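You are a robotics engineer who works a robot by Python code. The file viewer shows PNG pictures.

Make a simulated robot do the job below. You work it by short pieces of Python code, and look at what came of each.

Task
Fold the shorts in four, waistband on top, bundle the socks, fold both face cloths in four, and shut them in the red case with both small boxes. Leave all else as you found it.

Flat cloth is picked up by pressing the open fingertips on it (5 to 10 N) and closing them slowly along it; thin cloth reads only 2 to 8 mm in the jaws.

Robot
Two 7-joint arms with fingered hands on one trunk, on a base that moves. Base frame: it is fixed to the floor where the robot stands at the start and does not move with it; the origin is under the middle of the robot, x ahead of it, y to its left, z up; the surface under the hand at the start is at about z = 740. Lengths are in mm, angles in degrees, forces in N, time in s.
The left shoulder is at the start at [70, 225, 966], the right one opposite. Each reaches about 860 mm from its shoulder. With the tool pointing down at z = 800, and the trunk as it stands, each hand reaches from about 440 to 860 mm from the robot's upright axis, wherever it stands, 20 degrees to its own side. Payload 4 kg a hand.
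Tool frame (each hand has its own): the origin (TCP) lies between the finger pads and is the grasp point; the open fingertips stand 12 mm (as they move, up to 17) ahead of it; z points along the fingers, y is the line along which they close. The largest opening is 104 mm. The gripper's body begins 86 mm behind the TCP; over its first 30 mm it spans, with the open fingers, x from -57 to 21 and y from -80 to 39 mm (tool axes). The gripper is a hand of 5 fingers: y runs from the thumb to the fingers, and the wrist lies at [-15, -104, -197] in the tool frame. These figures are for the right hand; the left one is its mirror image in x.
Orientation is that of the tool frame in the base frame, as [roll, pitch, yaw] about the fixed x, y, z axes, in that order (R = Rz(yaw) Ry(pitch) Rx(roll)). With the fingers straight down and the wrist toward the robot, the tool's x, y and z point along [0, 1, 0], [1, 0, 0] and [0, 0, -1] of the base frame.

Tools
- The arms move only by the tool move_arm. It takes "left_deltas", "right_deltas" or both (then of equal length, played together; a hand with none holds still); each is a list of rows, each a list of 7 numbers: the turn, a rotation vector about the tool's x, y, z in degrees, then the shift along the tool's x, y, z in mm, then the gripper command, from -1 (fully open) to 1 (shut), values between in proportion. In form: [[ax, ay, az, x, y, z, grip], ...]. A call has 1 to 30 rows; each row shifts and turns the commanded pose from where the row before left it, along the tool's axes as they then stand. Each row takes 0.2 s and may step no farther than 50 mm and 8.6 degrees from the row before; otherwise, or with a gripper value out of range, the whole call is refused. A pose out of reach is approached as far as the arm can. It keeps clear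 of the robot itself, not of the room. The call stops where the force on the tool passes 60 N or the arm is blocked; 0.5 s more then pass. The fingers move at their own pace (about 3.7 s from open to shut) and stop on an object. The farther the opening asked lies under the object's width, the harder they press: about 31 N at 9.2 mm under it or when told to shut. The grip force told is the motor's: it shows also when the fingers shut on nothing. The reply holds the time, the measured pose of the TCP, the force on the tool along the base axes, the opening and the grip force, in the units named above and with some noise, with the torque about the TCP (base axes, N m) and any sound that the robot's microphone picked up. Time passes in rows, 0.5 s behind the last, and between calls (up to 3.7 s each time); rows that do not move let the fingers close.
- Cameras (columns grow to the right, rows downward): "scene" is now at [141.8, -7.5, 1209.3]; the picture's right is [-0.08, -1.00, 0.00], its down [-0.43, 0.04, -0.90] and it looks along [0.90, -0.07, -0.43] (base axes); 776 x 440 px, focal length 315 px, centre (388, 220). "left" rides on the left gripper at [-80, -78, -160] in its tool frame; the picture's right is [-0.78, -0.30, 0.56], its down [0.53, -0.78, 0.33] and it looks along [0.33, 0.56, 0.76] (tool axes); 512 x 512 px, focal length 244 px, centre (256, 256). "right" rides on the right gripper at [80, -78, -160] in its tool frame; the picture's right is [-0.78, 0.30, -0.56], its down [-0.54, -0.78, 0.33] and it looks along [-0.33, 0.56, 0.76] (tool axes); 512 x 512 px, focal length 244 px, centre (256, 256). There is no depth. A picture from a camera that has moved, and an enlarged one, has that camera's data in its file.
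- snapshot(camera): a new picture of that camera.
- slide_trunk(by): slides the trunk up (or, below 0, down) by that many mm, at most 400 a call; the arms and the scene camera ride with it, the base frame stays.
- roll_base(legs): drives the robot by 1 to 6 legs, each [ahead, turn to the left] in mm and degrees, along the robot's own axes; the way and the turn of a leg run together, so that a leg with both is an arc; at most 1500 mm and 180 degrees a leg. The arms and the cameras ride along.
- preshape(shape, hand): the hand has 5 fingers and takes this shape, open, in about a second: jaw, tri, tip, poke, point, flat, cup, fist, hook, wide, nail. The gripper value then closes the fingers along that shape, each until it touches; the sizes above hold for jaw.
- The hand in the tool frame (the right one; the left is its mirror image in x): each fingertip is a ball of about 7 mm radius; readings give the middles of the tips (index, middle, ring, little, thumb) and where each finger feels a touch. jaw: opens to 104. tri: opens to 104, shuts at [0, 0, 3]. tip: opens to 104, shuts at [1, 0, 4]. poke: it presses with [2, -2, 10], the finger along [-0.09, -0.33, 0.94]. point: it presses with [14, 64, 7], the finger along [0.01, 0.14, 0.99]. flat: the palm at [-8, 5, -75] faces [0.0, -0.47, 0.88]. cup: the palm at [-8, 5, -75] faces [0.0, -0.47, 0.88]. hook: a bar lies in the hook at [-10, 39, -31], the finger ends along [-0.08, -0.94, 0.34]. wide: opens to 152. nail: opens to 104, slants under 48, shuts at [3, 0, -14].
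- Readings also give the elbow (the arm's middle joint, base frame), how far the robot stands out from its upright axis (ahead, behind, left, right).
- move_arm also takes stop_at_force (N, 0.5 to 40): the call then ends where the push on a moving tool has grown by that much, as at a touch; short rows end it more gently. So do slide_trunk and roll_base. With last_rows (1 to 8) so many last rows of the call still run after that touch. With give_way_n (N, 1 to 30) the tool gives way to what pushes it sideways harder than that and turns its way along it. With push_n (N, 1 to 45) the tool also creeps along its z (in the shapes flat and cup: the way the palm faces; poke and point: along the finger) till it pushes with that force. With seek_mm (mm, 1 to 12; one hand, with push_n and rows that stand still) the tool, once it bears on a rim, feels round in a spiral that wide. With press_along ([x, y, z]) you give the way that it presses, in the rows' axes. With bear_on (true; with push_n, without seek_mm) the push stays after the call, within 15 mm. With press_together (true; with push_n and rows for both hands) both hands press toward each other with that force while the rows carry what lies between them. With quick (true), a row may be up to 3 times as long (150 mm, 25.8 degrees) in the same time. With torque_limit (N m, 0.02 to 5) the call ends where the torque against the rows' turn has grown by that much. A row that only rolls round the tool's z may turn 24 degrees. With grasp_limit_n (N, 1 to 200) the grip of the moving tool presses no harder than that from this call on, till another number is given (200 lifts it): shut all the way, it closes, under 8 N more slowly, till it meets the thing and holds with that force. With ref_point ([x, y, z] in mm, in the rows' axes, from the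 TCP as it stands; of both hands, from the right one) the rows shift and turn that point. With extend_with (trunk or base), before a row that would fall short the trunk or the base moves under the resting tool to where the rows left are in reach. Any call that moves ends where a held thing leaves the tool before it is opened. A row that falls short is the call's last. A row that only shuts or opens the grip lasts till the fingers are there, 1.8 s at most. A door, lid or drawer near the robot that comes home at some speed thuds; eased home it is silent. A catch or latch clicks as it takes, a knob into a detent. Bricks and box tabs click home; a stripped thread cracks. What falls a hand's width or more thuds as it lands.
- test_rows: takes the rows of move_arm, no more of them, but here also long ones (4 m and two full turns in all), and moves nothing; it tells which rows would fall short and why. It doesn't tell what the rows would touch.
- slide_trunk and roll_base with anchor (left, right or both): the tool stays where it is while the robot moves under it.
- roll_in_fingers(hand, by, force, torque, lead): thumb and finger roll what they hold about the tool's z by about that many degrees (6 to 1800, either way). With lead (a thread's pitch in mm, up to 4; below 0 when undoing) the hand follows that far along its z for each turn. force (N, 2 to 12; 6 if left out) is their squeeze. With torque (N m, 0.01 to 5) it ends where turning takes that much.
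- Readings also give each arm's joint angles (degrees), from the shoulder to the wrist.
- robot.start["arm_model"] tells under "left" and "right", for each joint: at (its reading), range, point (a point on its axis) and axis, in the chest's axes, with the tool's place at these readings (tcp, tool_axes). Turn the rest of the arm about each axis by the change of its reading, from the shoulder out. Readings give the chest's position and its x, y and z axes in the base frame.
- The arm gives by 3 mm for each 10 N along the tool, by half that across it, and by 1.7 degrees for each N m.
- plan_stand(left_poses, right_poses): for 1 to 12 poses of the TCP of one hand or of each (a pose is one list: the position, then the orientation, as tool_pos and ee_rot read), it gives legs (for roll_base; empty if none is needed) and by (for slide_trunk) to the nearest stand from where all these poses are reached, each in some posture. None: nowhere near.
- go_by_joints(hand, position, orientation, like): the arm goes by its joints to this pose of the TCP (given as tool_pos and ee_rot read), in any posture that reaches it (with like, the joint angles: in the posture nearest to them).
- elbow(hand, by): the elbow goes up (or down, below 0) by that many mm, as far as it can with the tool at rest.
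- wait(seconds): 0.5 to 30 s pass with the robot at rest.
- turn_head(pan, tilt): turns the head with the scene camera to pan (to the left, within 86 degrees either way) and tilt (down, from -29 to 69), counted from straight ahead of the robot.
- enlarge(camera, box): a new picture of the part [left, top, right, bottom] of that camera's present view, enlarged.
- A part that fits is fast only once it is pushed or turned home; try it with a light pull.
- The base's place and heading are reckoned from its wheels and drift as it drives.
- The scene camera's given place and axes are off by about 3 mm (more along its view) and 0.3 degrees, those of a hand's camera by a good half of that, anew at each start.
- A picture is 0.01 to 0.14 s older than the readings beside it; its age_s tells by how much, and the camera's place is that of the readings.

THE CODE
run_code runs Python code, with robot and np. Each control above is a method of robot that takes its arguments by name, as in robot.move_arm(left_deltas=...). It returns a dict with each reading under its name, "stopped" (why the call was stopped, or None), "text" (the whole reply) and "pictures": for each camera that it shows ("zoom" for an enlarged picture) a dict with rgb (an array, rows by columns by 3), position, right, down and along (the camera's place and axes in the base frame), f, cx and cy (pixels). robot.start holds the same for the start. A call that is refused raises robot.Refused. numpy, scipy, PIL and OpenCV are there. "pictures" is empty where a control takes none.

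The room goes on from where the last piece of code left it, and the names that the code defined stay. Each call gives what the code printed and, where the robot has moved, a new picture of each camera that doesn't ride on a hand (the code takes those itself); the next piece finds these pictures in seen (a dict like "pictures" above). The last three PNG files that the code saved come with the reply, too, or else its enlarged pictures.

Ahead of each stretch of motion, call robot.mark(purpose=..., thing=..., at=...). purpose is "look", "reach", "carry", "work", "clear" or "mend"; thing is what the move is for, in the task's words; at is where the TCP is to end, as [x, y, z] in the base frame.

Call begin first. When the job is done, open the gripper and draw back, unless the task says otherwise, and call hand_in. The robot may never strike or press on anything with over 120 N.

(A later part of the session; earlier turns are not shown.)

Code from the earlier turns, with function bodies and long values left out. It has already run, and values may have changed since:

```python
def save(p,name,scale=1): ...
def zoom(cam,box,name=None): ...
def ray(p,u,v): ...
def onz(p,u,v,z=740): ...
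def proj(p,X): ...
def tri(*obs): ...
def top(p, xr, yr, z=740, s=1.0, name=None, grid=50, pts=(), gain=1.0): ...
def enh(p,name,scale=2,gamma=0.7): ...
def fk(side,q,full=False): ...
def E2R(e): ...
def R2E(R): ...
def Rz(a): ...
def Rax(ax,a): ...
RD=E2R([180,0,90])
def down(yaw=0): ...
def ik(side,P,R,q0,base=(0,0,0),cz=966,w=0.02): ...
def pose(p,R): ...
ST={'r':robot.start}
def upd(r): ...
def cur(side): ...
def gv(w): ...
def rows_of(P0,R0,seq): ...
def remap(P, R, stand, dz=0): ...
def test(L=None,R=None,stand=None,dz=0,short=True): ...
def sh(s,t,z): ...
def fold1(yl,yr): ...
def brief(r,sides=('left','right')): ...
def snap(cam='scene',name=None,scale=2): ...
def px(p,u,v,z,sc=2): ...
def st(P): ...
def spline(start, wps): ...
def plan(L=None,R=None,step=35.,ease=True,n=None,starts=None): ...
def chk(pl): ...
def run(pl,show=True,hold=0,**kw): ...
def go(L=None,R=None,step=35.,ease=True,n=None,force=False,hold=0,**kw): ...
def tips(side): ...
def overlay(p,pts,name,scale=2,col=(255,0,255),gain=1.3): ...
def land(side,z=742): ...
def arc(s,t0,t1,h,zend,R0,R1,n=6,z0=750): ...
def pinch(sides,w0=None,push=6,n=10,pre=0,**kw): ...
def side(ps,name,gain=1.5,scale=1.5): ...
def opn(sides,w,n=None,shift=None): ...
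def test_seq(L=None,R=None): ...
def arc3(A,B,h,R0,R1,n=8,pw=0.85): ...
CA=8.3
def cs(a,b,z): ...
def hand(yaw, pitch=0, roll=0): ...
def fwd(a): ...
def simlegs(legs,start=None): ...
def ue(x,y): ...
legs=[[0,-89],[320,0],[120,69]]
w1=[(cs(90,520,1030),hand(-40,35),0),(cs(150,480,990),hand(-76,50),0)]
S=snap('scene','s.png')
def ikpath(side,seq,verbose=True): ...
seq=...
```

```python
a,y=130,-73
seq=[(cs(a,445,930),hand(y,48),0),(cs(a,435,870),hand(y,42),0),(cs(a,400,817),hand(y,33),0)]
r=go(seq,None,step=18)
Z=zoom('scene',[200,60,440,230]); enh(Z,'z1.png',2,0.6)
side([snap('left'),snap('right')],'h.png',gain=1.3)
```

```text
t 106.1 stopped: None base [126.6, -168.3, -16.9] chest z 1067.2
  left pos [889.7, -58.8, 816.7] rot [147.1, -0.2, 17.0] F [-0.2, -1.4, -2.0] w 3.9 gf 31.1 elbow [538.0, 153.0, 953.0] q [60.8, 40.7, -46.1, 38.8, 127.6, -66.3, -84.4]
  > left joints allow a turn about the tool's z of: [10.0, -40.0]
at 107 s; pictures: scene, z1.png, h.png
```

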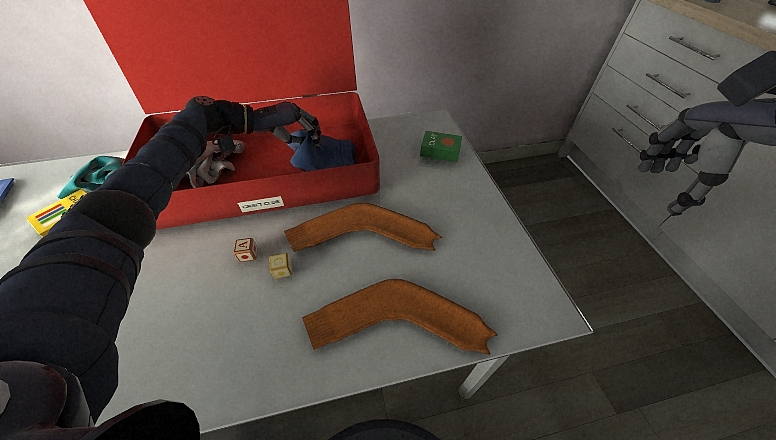

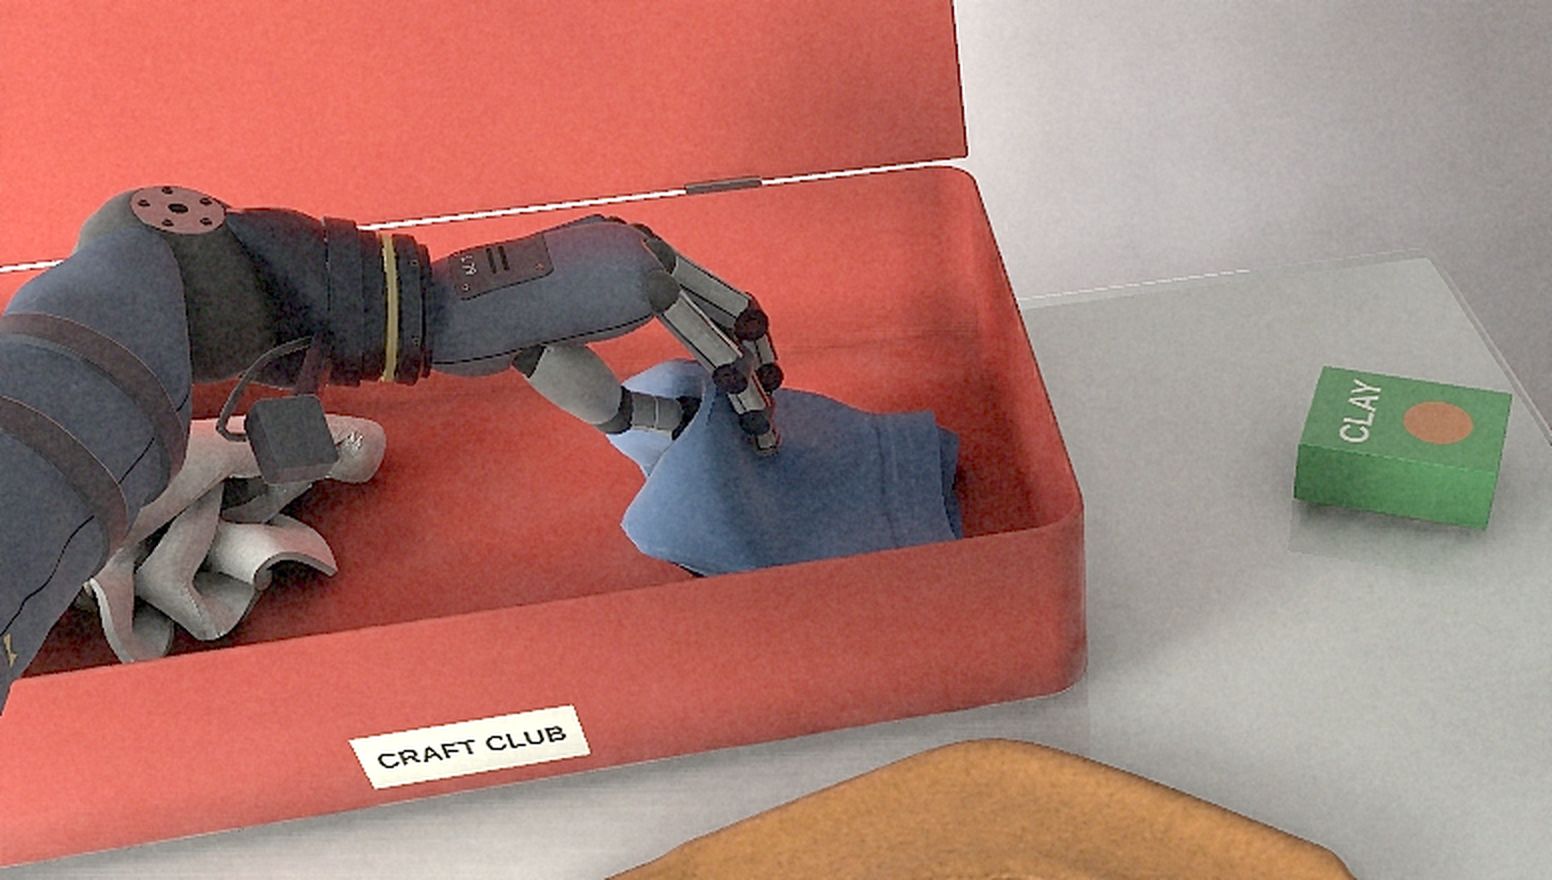

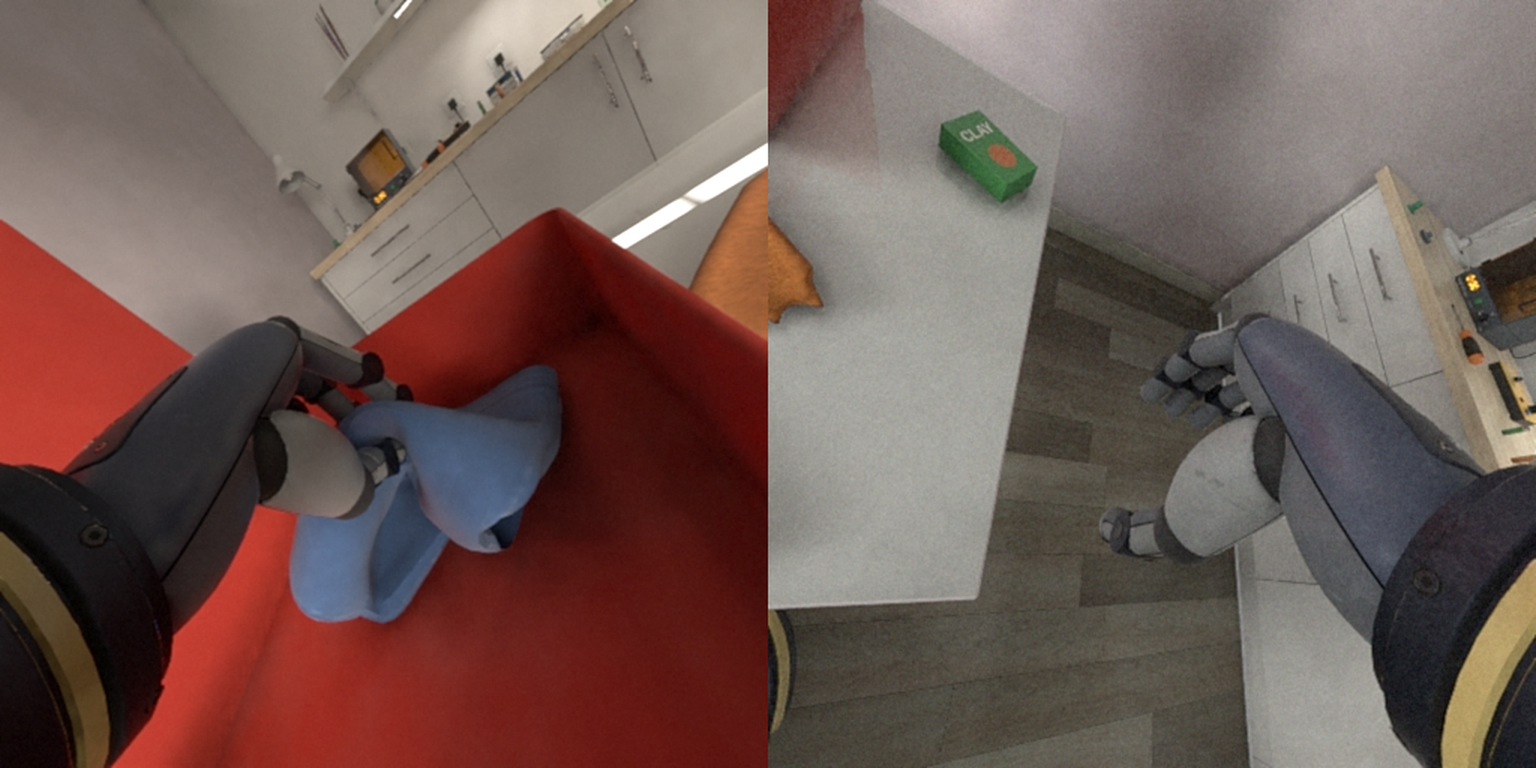

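```python
Zl=zoom('left',[180,230,390,440]); enh(Zl,'z2.png',2,0.6)
Z=zoom('scene',[275,115,375,180]); enh(Z,'z1.png',2,0.6)
```

```text
at 112 s; pictures: z2.png, z1.png
```

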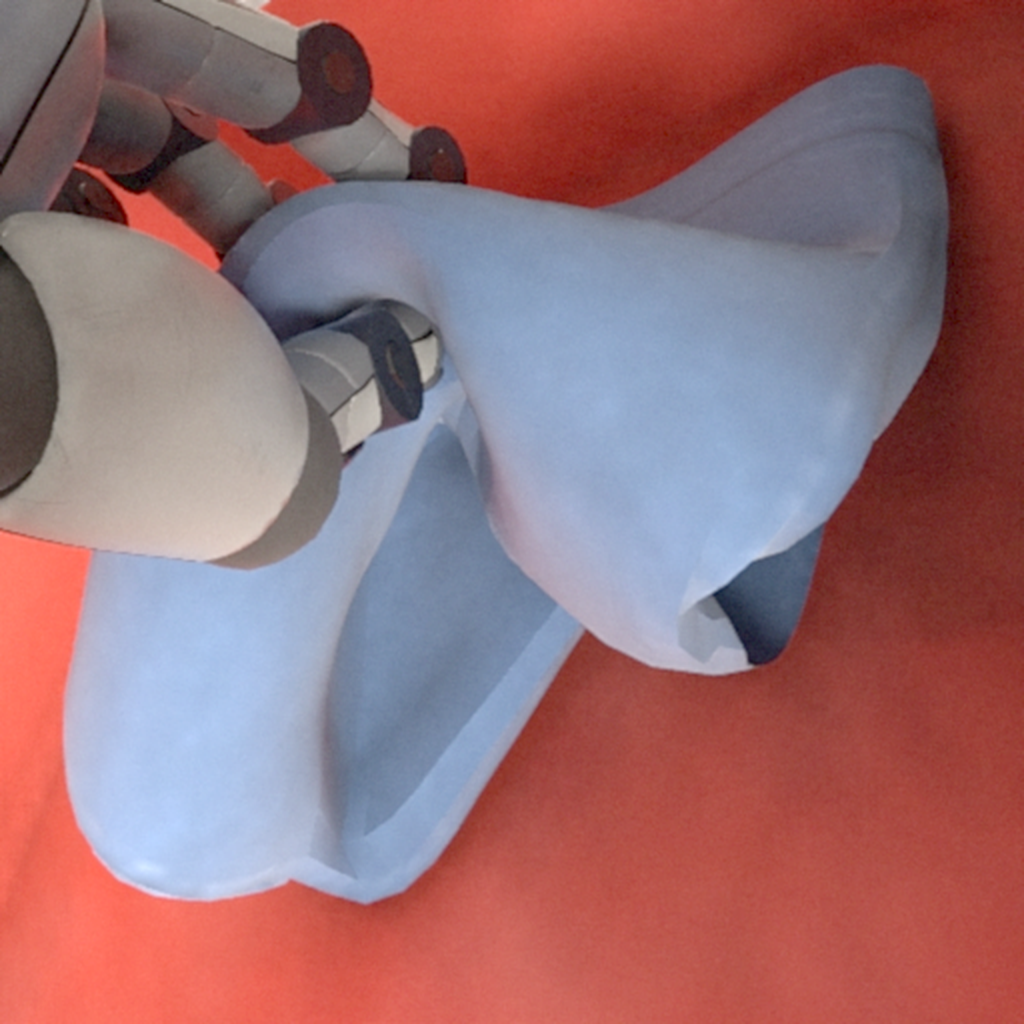

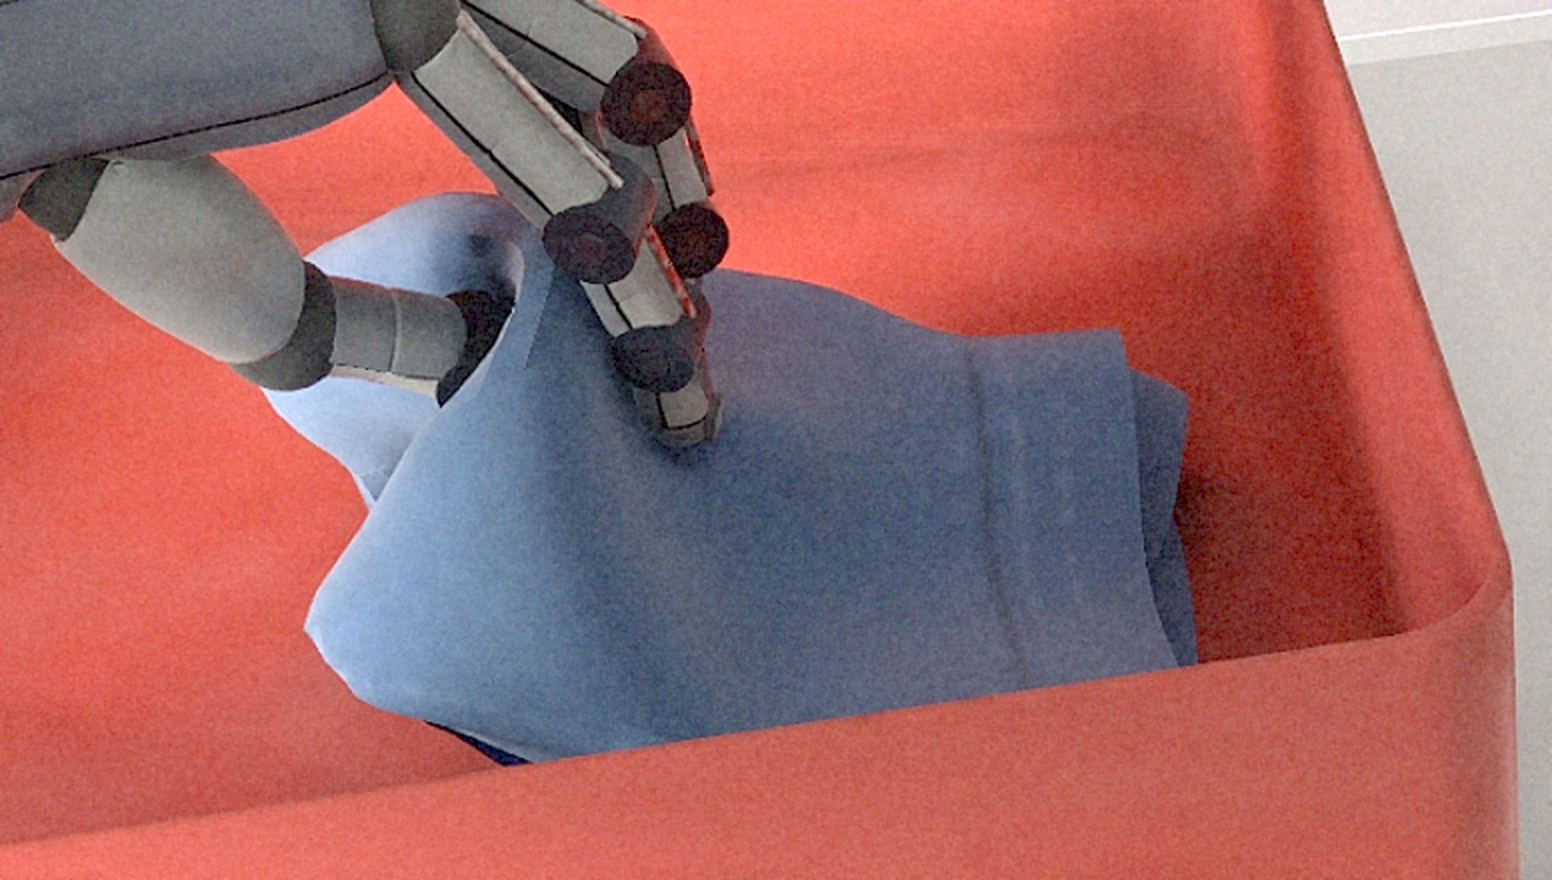

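```python
seq=[(cs(120,410,900),hand(-70,38),0),(cs(60,380,1000),hand(-50,25),0),(np.array([560,100,1000.]),hand(-5,0),0),(np.array([450,131,910.]),hand(15,-22),0),(np.array([465,135,852.]),hand(15,-26),0),(np.array([505,146,800.]),hand(15,-28),0),(np.array([545,157,772.]),hand(15,-28),0)]
print(test(seq))
pl=plan(seq,None,step=32); print(chk(pl))
ikpath('left',seq);
```

```text
left hand would fall short: row 4, 5 (row 4: joint 4 at its end (1 is at the shoulder); short by 74.0 mm and 14.0 degrees; another posture of the arm reaches the last pose; with extend_with the robot looks for a place from which the rows are in reach)
(29, 'left hand would fall short: row 20, 21 (row 20: joint 4 at its end (1 is at the shoulder); short by 21.0 mm and 3.0 degrees; another posture of the arm reaches the last pose; with extend_with the robot looks for a place from which the rows are in reach)')
q [ 60.  49. -44.  58. 129. -58. -72.] err 0.0 0.0 elbow [524. 195. 964.] wrist [825. 125. 991.]
q [ 67.  66. -47.  94.  93. -51. -12.] err 0.0 0.0 elbow [ 481.  267. 1021.] wrist [ 714.   96. 1135.]
q [ 72. 110. -42. 140.  91. -79.  48.] err 0.0 0.0 elbow [ 267.  354. 1112.] wrist [ 457.  124. 1197.]
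q [ 68. 122. -57. 141.  99. -82.  55.] err 27.6 3.8 elbow [ 207.  345. 1138.] wrist [ 458.  162. 1141.]
q [ 62. 118. -68. 141.  88. -73.  59.] err 14.4 2.0 elbow [ 235.  349. 1138.] wrist [ 473.  159. 1075.]
q [ 58. 110. -75. 135.  78. -67.  62.] err 0.0 0.0 elbow [ 278.  352. 1122.] wrist [ 501.  161. 1023.]
q [ 56. 103. -76. 126.  76. -65.  60.] err 0.0 0.0 elbow [ 312.  351. 1102.] wrist [541. 172. 995.]
at 116 s; pictures: scene
```

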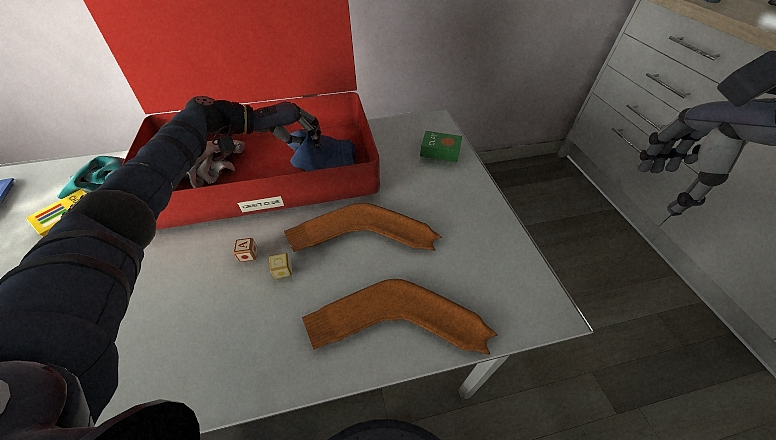

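```python
d=fwd(24); B0=np.array([470,190,0.])
seq=[(cs(120,410,900),hand(-70,38),0),(cs(60,370,1000),hand(-50,25),0),(np.array([590,130,1000.]),hand(0,0),0),(B0+[0,0,910],hand(24,-22),0),(B0+15*d+[0,0,852],hand(24,-26),0),(B0+60*d+[0,0,800],hand(24,-28),0),(B0+105*d+[0,0,773],hand(24,-28),0)]
print(test(seq))
robot.mark(purpose="mend", thing="folded shorts", at=list(seq[-1][0]))
r=go(seq[:4],None,step=35)
if r:
    Z=zoom('scene',[0,130,330,380]); enh(Z,'z1.png',2,0.6)
    side([snap('left')],'h.png',gain=1.3,scale=2)
```

```text
every row is in reach
t 123.4 stopped: None base [126.6, -168.3, -16.9] chest z 1066.6
  left pos [470.0, 190.0, 911.2] rot [-157.6, 0.2, 114.0] F [-0.8, -0.2, -3.7] w 3.1 gf 31.0 elbow [174.0, 344.0, 1094.0] q [83.3, 124.6, -70.0, 138.9, 91.4, -88.2, 56.0]
  > left joints allow a turn about the tool's z of: [150.0, -160.0]
at 124 s; pictures: scene, z1.png, h.png
```

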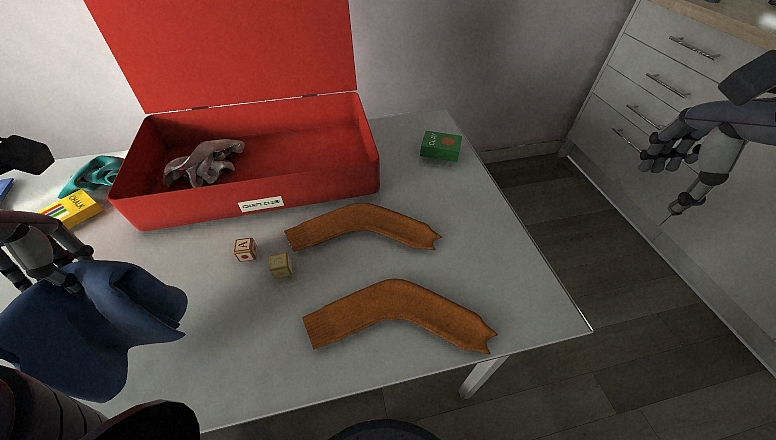

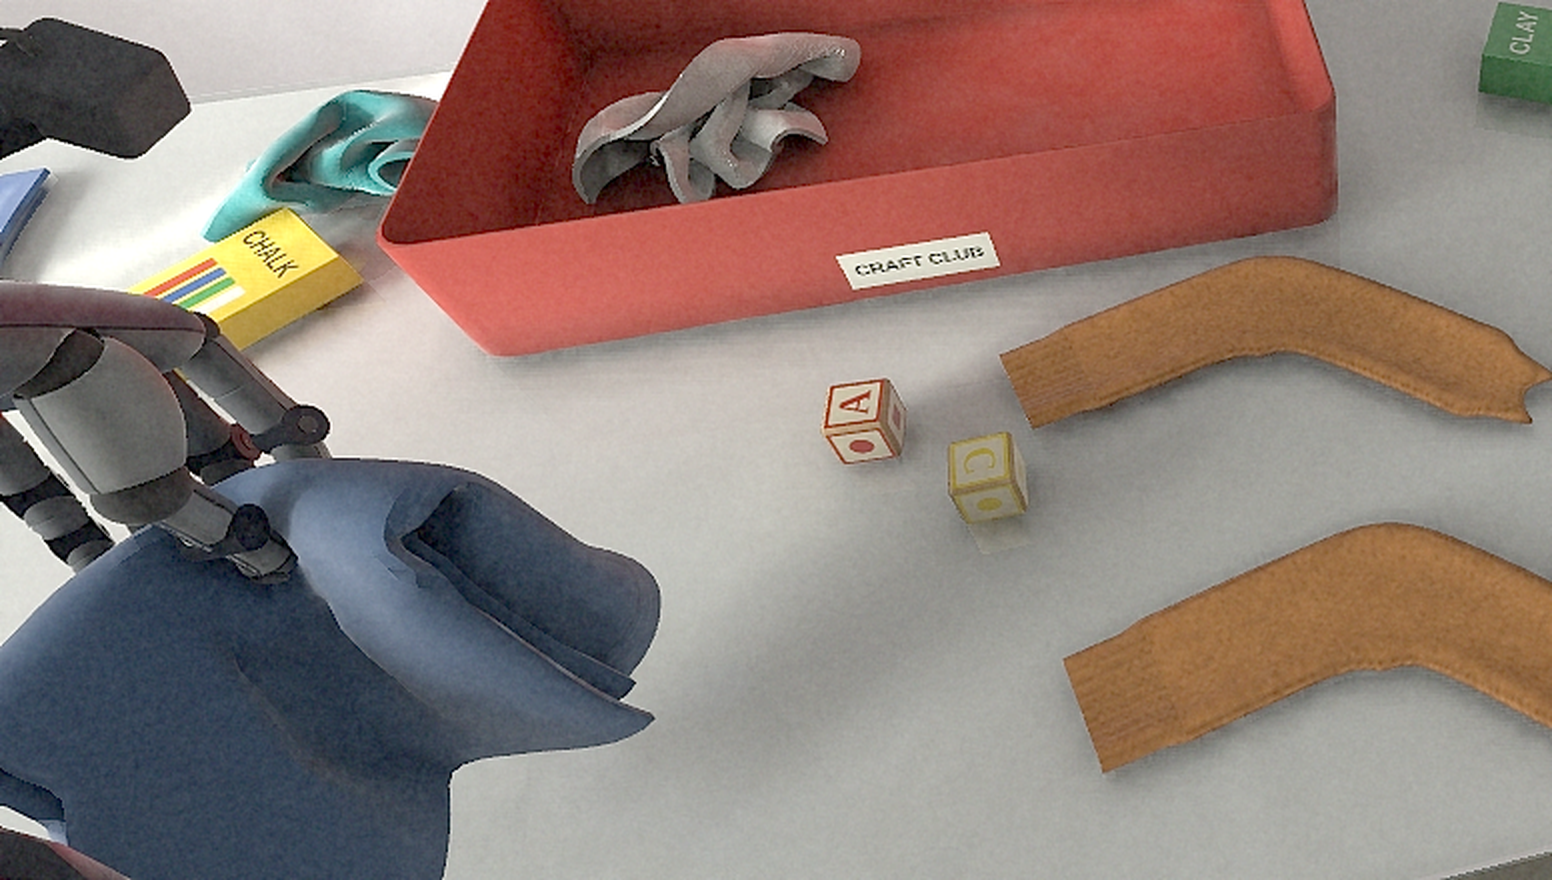

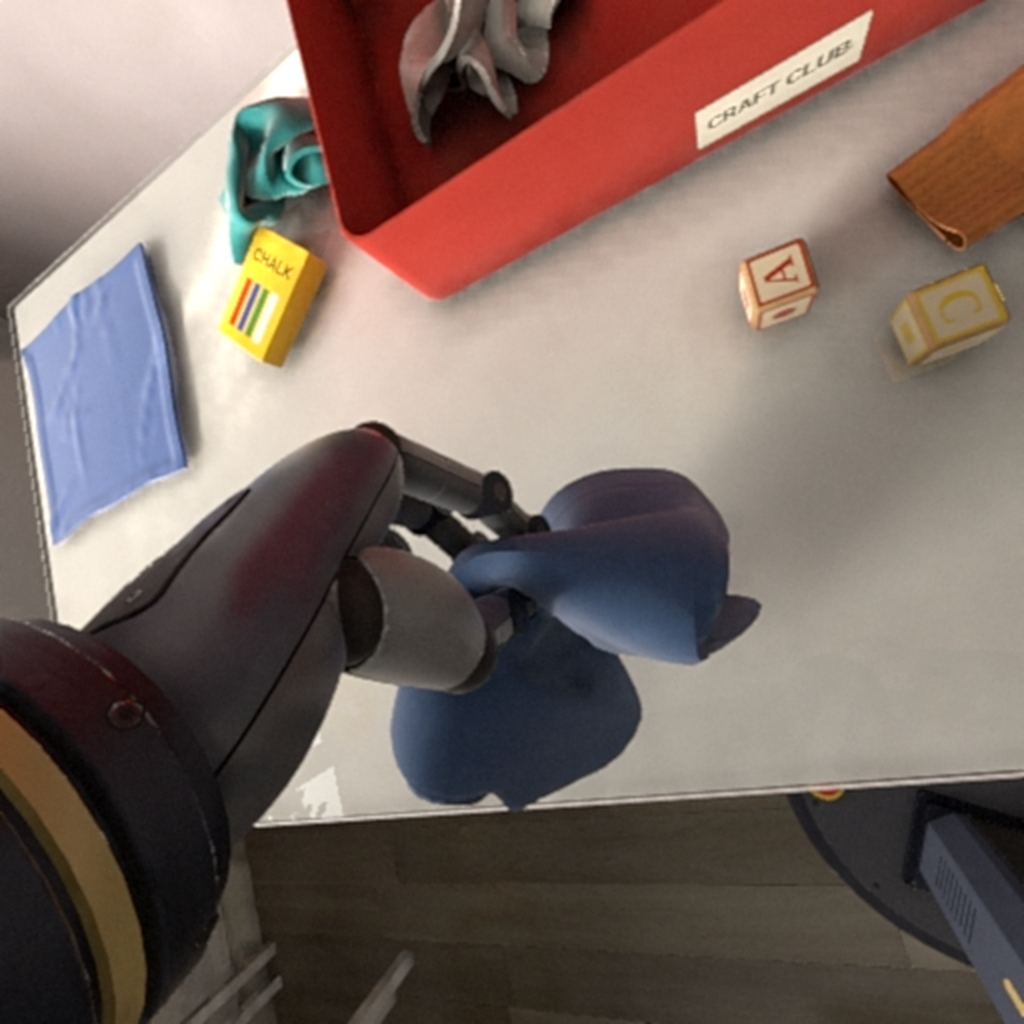

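```python
seq=[(B0+12*d+[0,0,875],hand(24,-26),0),(B0+60*d+[0,0,820],hand(24,-28),0),(B0+125*d+[0,0,773],hand(24,-28),0)]
r=go(seq,None,step=16)
Z=zoom('scene',[0,160,260,380]); enh(Z,'z1.png',2,0.6)
side([snap('left')],'h.png',gain=1.3,scale=2)
```

```text
t 127.6 stopped: None base [126.6, -168.3, -16.9] chest z 1067.5
  left pos [584.8, 240.9, 773.6] rot [-152.2, 0.0, 113.9] F [0.5, -0.8, -3.3] w 2.9 gf 31.3 elbow [296.0, 353.0, 1082.0] q [74.8, 103.5, -90.8, 109.6, 80.8, -68.0, 49.3]
  > left joints allow a turn about the tool's z of: [160.0, -140.0]
at 129 s; pictures: scene, z1.png, h.png
```

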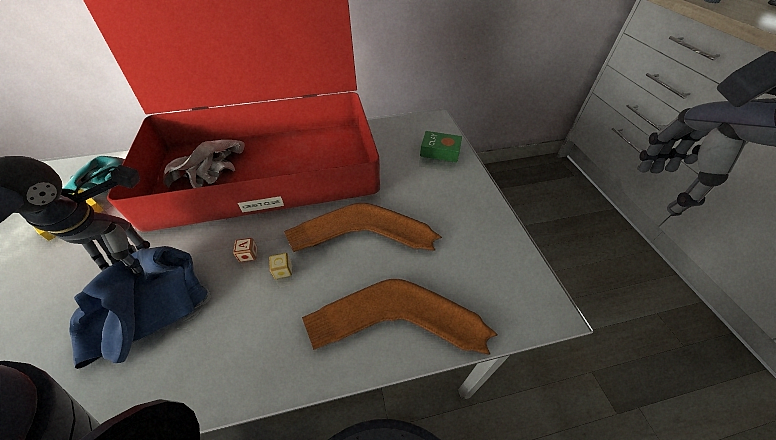

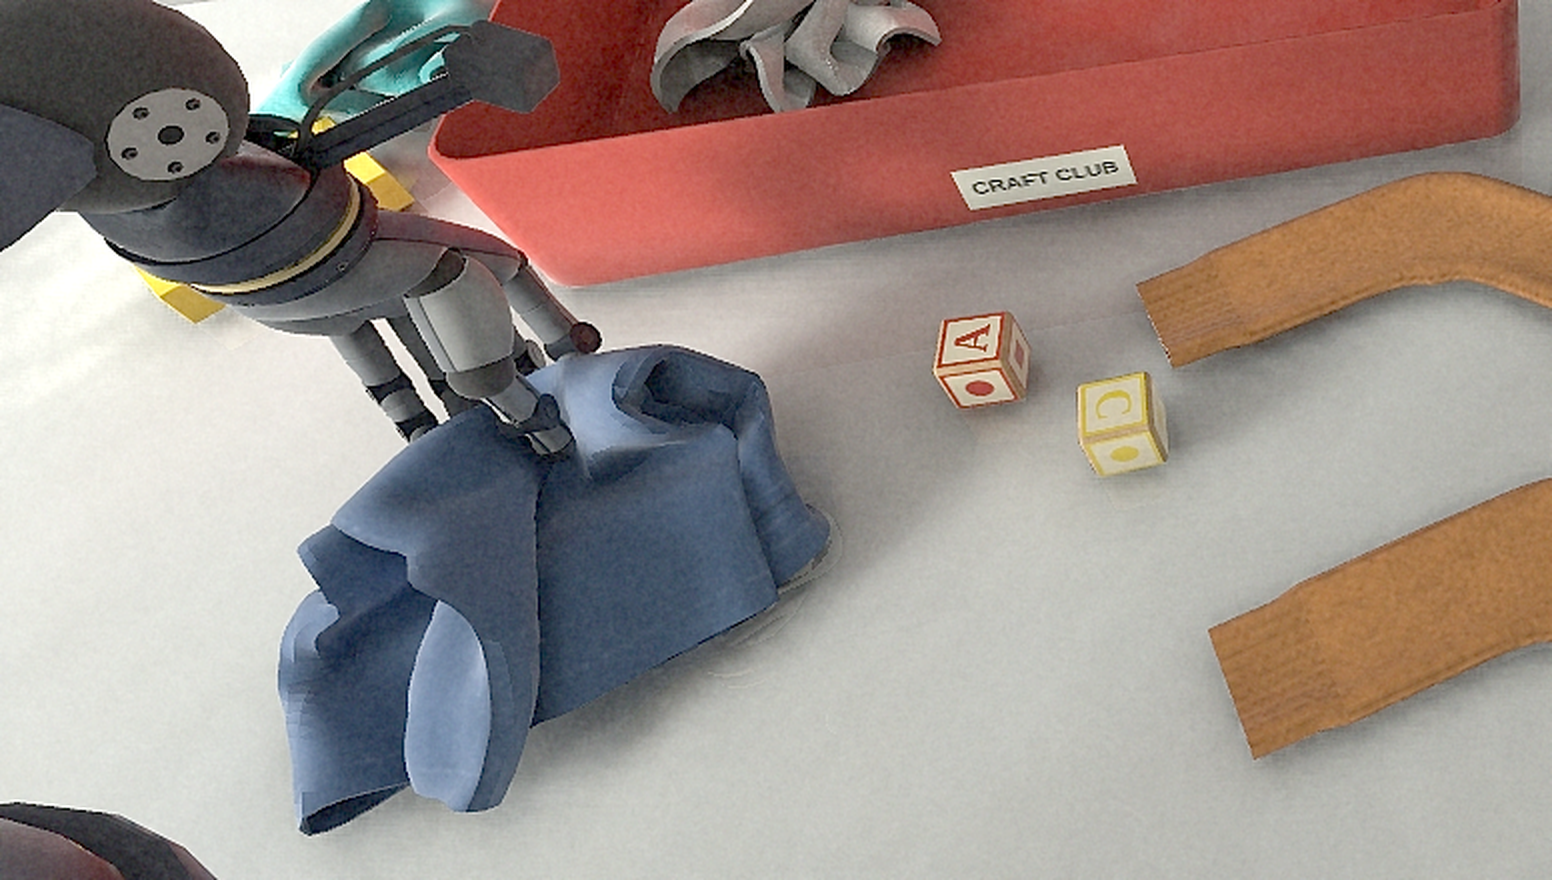

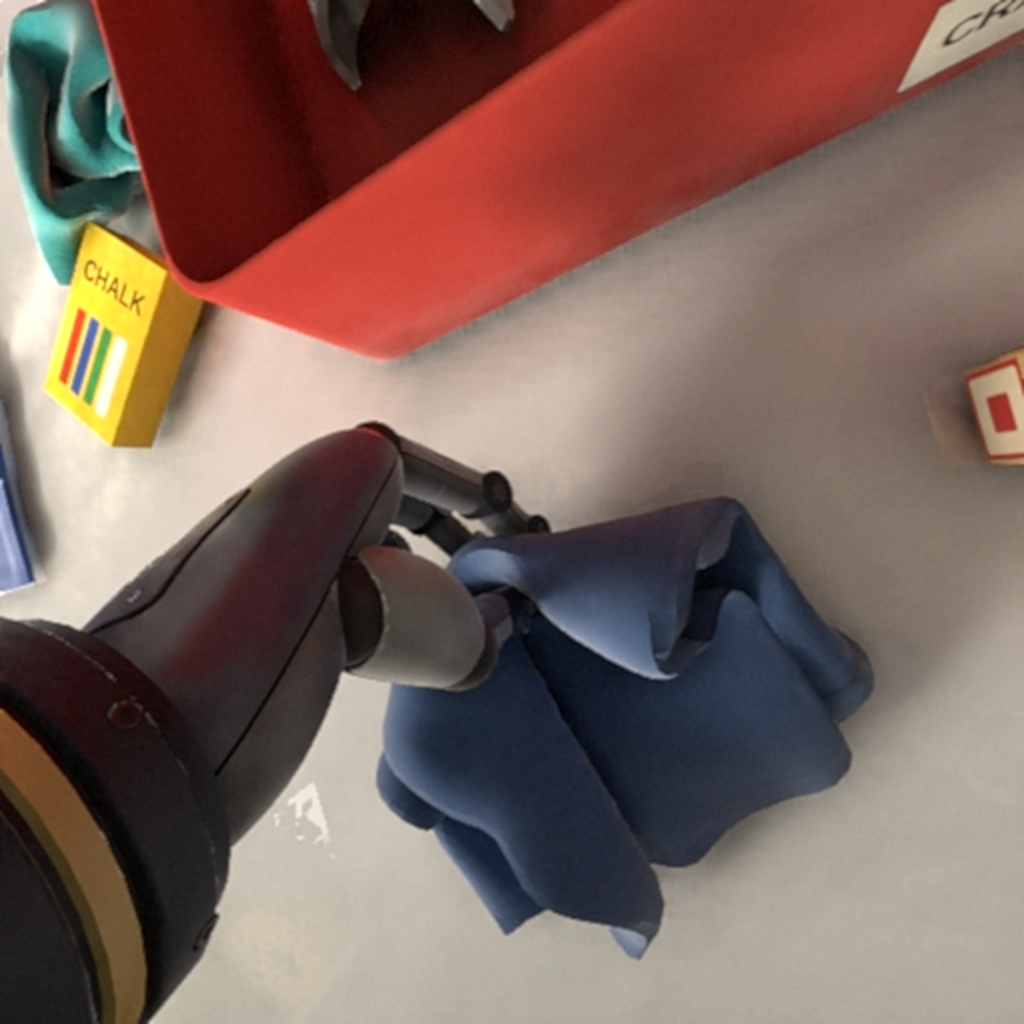

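```python
robot.mark(purpose="clear", thing="folded shorts", at=[640,330,940])
r=opn(('left',),40)
P=cur('left')[0]
r=go([(P+25*d+[0,0,25],hand(24,-22),44),(P+40*d+[0,0,90],hand(15,-10),50),(np.array([640,300,960.]),hand(-10,0),50)],None,step=25)
brief(robot.turn_head(pan=35,tilt=52),())
S=snap('scene','s.png')
Z=zoom('scene',[130,170,400,360]); enh(Z,'z1.png',2,0.6)
side([snap('left')],'h.png',gain=1.3,scale=2)
```

```text
t 133.2 stopped: None base [126.6, -168.3, -16.9] chest z 1069.5
  left pos [641.0, 300.4, 960.1] rot [-179.8, -0.2, 79.9] F [-0.2, -0.5, -1.6] w 49.7 gf 0.0 elbow [244.0, 355.0, 1072.0] q [91.3, 112.1, -75.0, 103.3, 94.3, -69.1, -2.0]
  > left joints allow a turn about the tool's z of: [90.0, -90.0]
t 134.5 stopped: None base [126.6, -168.3, -16.9] chest z 1069.5
at 134 s; pictures: scene, s.png, z1.png, h.png
```

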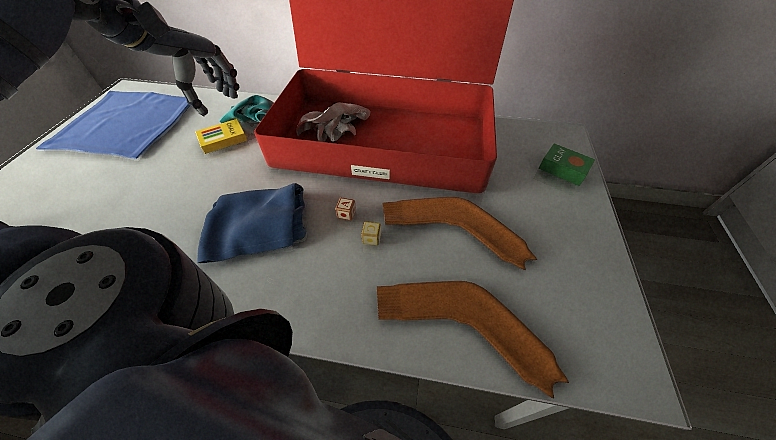

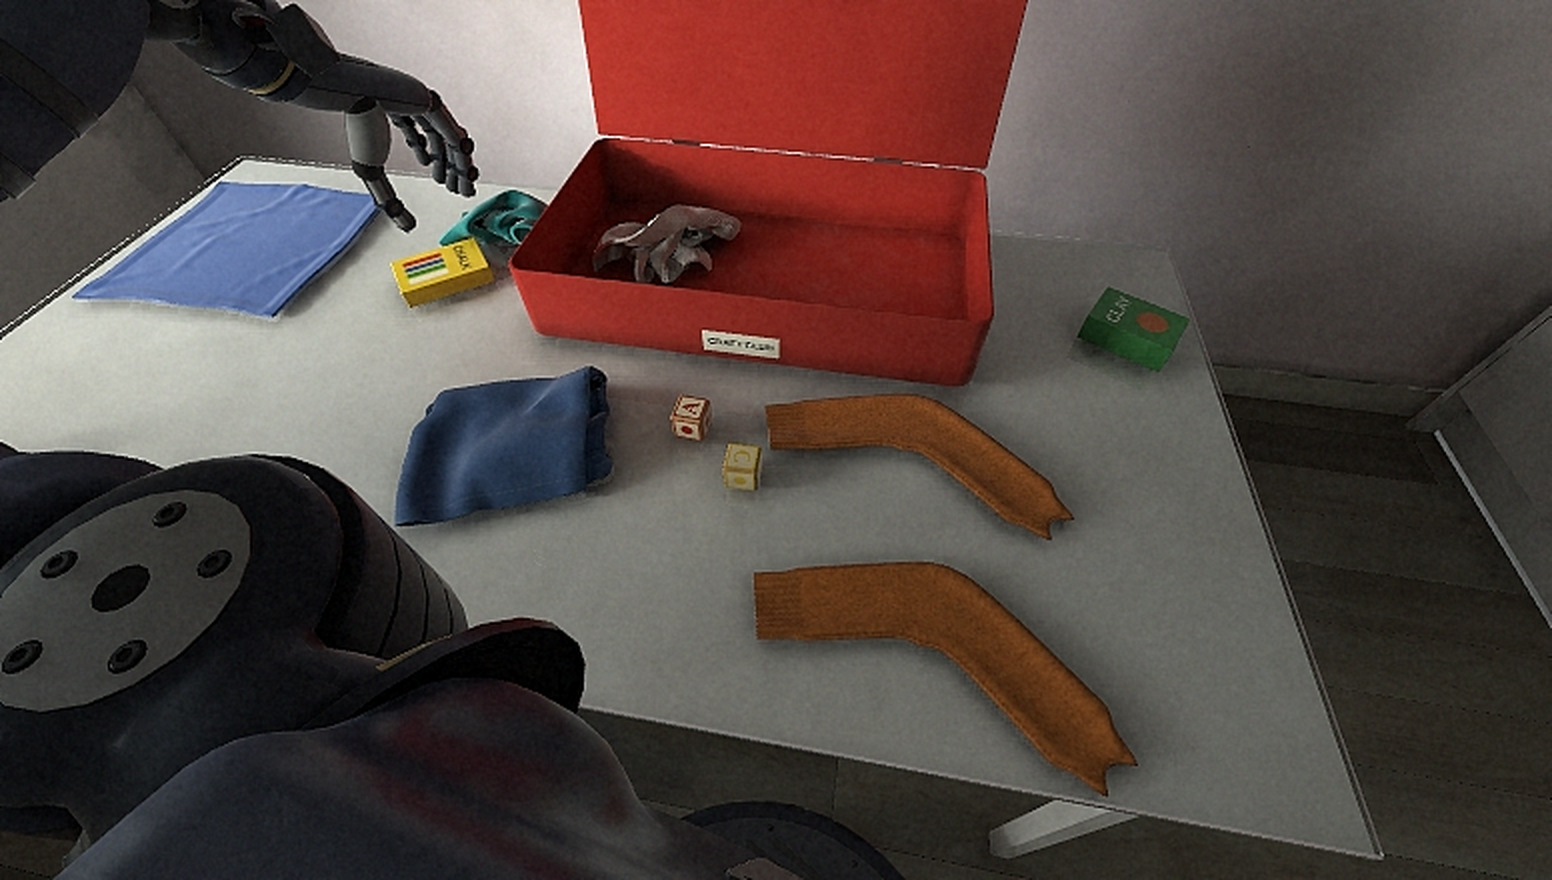

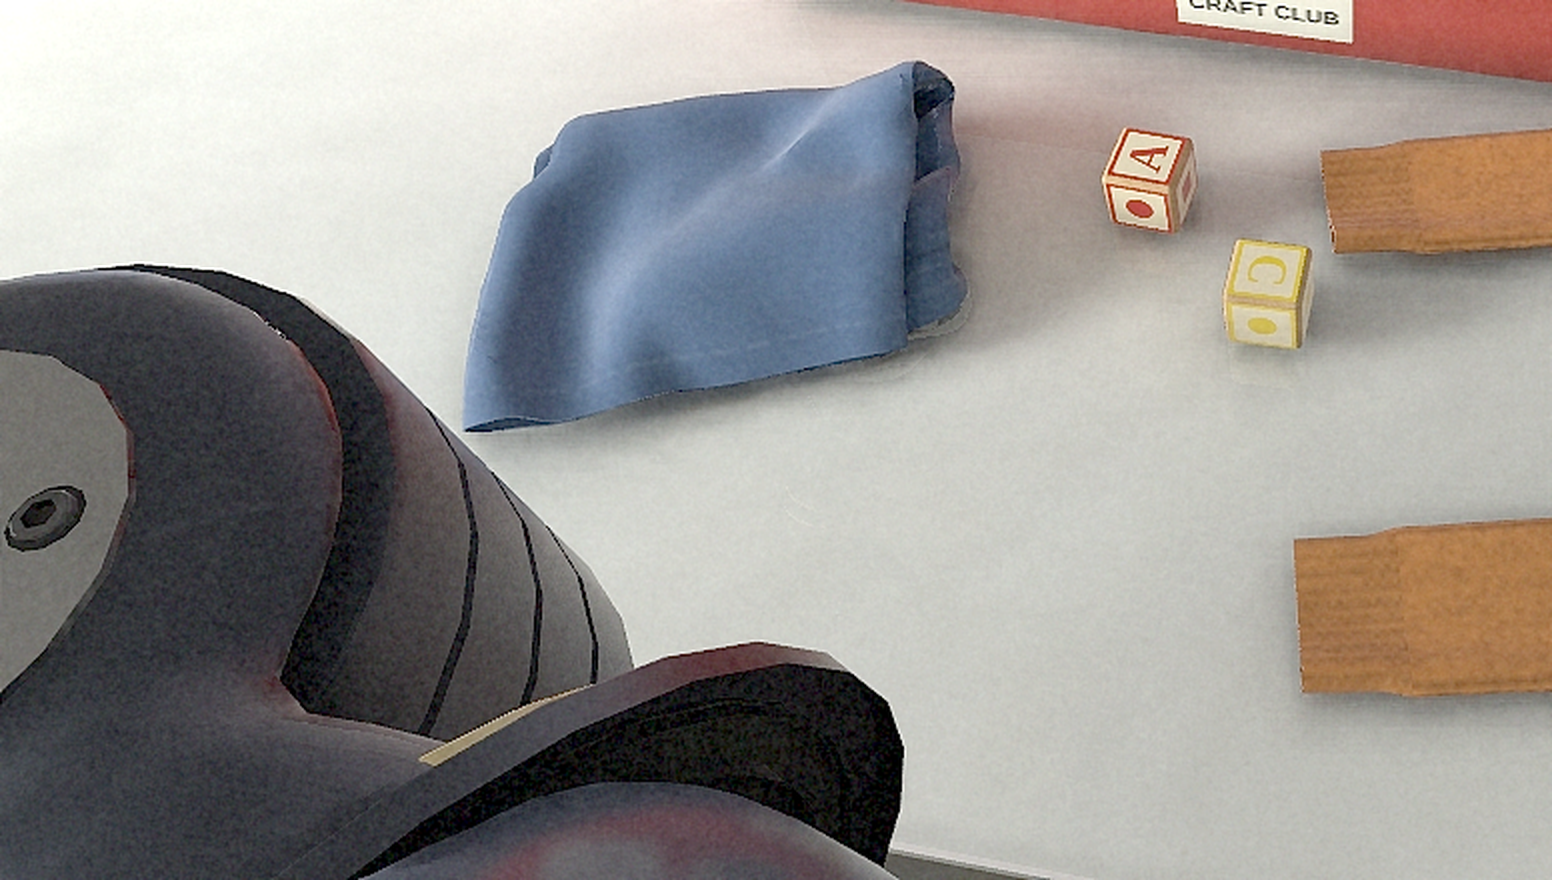

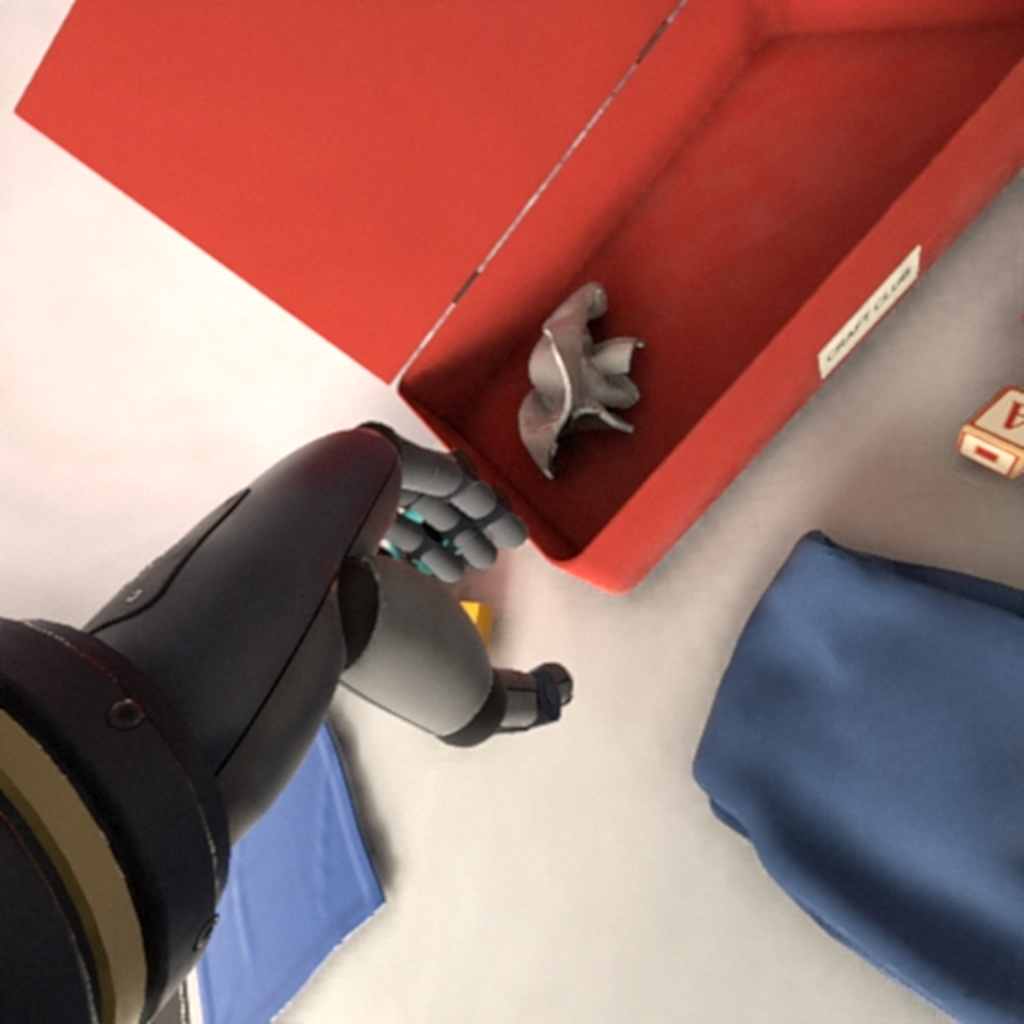

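```python
Lp=snap('left')
top(Z,(380,700),(60,420),z=755,s=2.5,name='t1.png',gain=1.5)
top(Lp,(380,700),(60,420),z=755,s=2.5,name='t2.png',gain=1.3)
print(tri((Z,915/2,62/2),(Lp,815/2,533/2)),tri((Z,572/2,119/2),(Lp,695/2,770/2)))
```

```text
(array([640.5, 181.7, 784.5]), [1.9, 1.9]) (array([575.7, 335.8, 758.3]), [2.2, 2.2])
at 134 s; pictures: t1.png, t2.png
```

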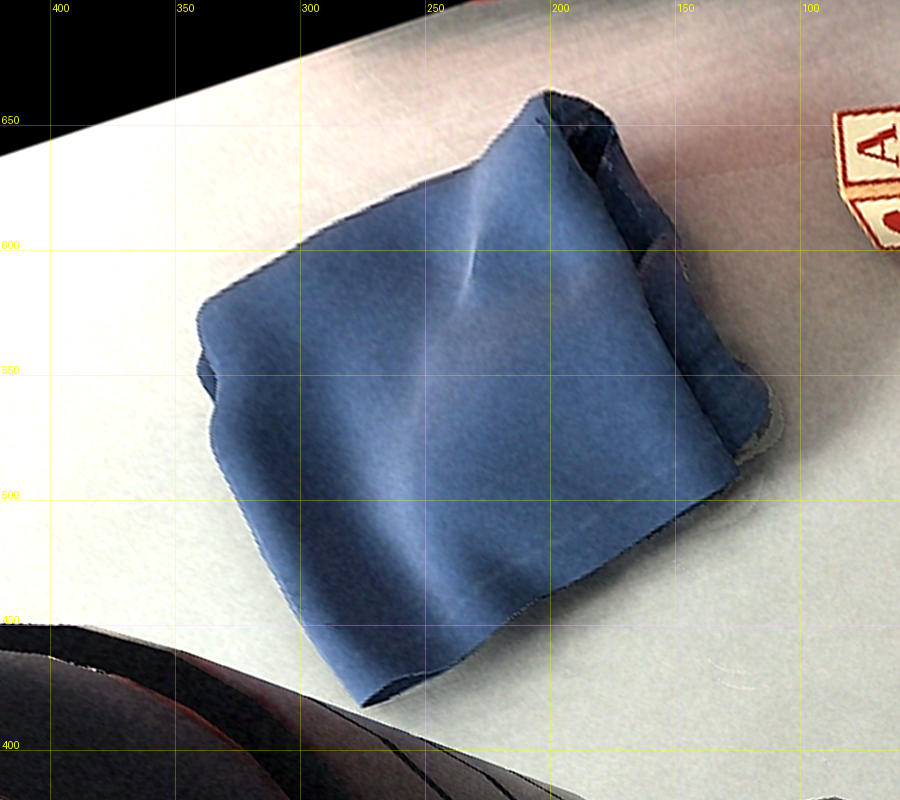

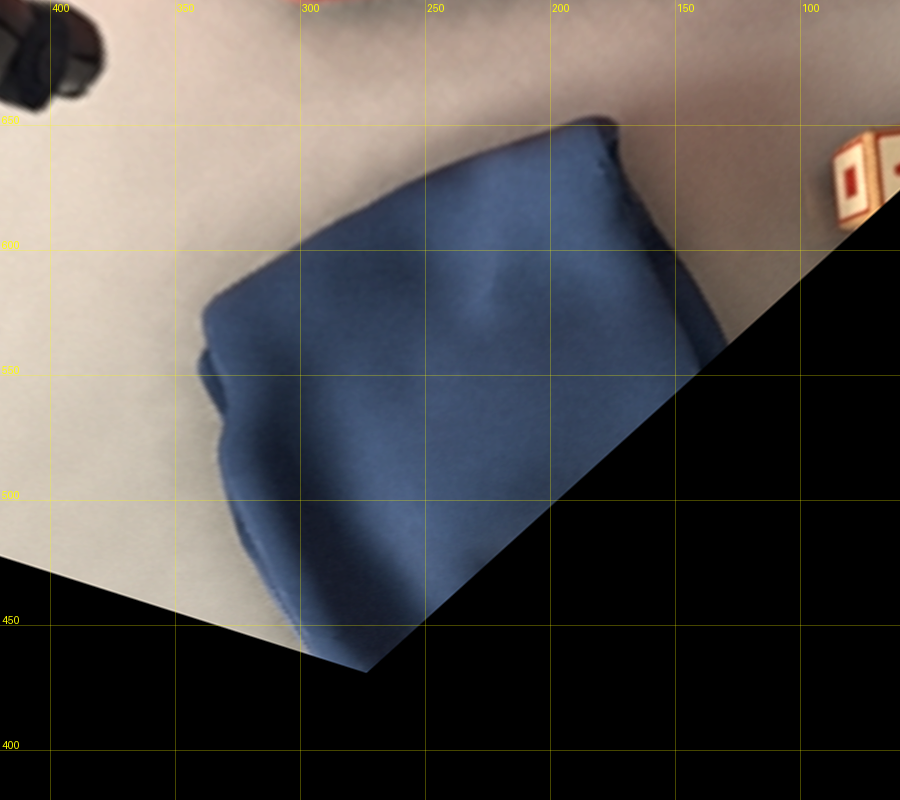

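```python
FO=np.array([615,257,0.]);FA=24
def pair(C,ang,half,yaw=20,pitch=0,roll=15):
    # C: middle point; returns left and right poses, wrists leaning outward
    n=Rz(ang)@np.array([0,1.,0]); f=fwd(ang); C=np.array(C,float)
    out=[]
    for sg in(1,-1):
        R=Rax(n,-pitch)@Rz(ang-sg*yaw)@Rax([1,0,0],-sg*roll)@RD
        out.append((C+sg*half*n,R))
    return out
def pairseq(lst,w=0):
    L=[];R=[]
    for a in lst:
        l,r_=pair(*a); L.append((*l,w));R.append((*r_,w))
    return L,R
Cg=FO-20*fwd(FA)+Rz(FA)@np.array([0,0,0])
for yaw,roll in((20,15),(22,12),(25,10),(18,18)):
    lst=[(Cg+[0,0,900],FA,80,yaw,0,roll),(Cg+[0,0,757],FA,56,yaw,-4,roll),(Cg+[-40,-20,1010],FA,56,yaw,10,roll),(cs(100,385,1010),CA,56,yaw,20,roll),(cs(255,385,915),CA,56,yaw,25,roll),(cs(200,385,820),CA,56,yaw,18,roll),(cs(130,385,772),CA,56,yaw,8,roll)]
    L,R=pairseq(lst,gv(56))
    print(yaw,roll,test(L,R,(175,-149,9)))
```

```text
20 15 right hand would fall short: row 5, 6 (row 5: joint 7 at its end (1 is at the shoulder); short by 19.0 mm and 0.0 degrees; another posture of the arm reaches the last pose; with extend_with the robot looks for a place from which the rows are in reach)
22 12 right hand would fall short: row 5, 6 (row 5: joint 7 at its end (1 is at the shoulder); short by 19.0 mm and 0.0 degrees; another posture of the arm reaches the last pose; with extend_with the robot looks for a place from which the rows are in reach)
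25 10 right hand would fall short: row 5, 6 (row 5: joint 7 at its end (1 is at the shoulder); short by 27.0 mm and 1.0 degrees; another posture of the arm reaches the last pose; with extend_with the robot looks for a place from which the rows are in reach)
18 18 right hand would fall short: row 5, 6 (row 5: joint 7 at its end (1 is at the shoulder); short by 20.0 mm and 1.0 degrees; another posture of the arm reaches the last pose; with extend_with the robot looks for a place from which the rows are in reach)
at 134 s; pictures: scene
```

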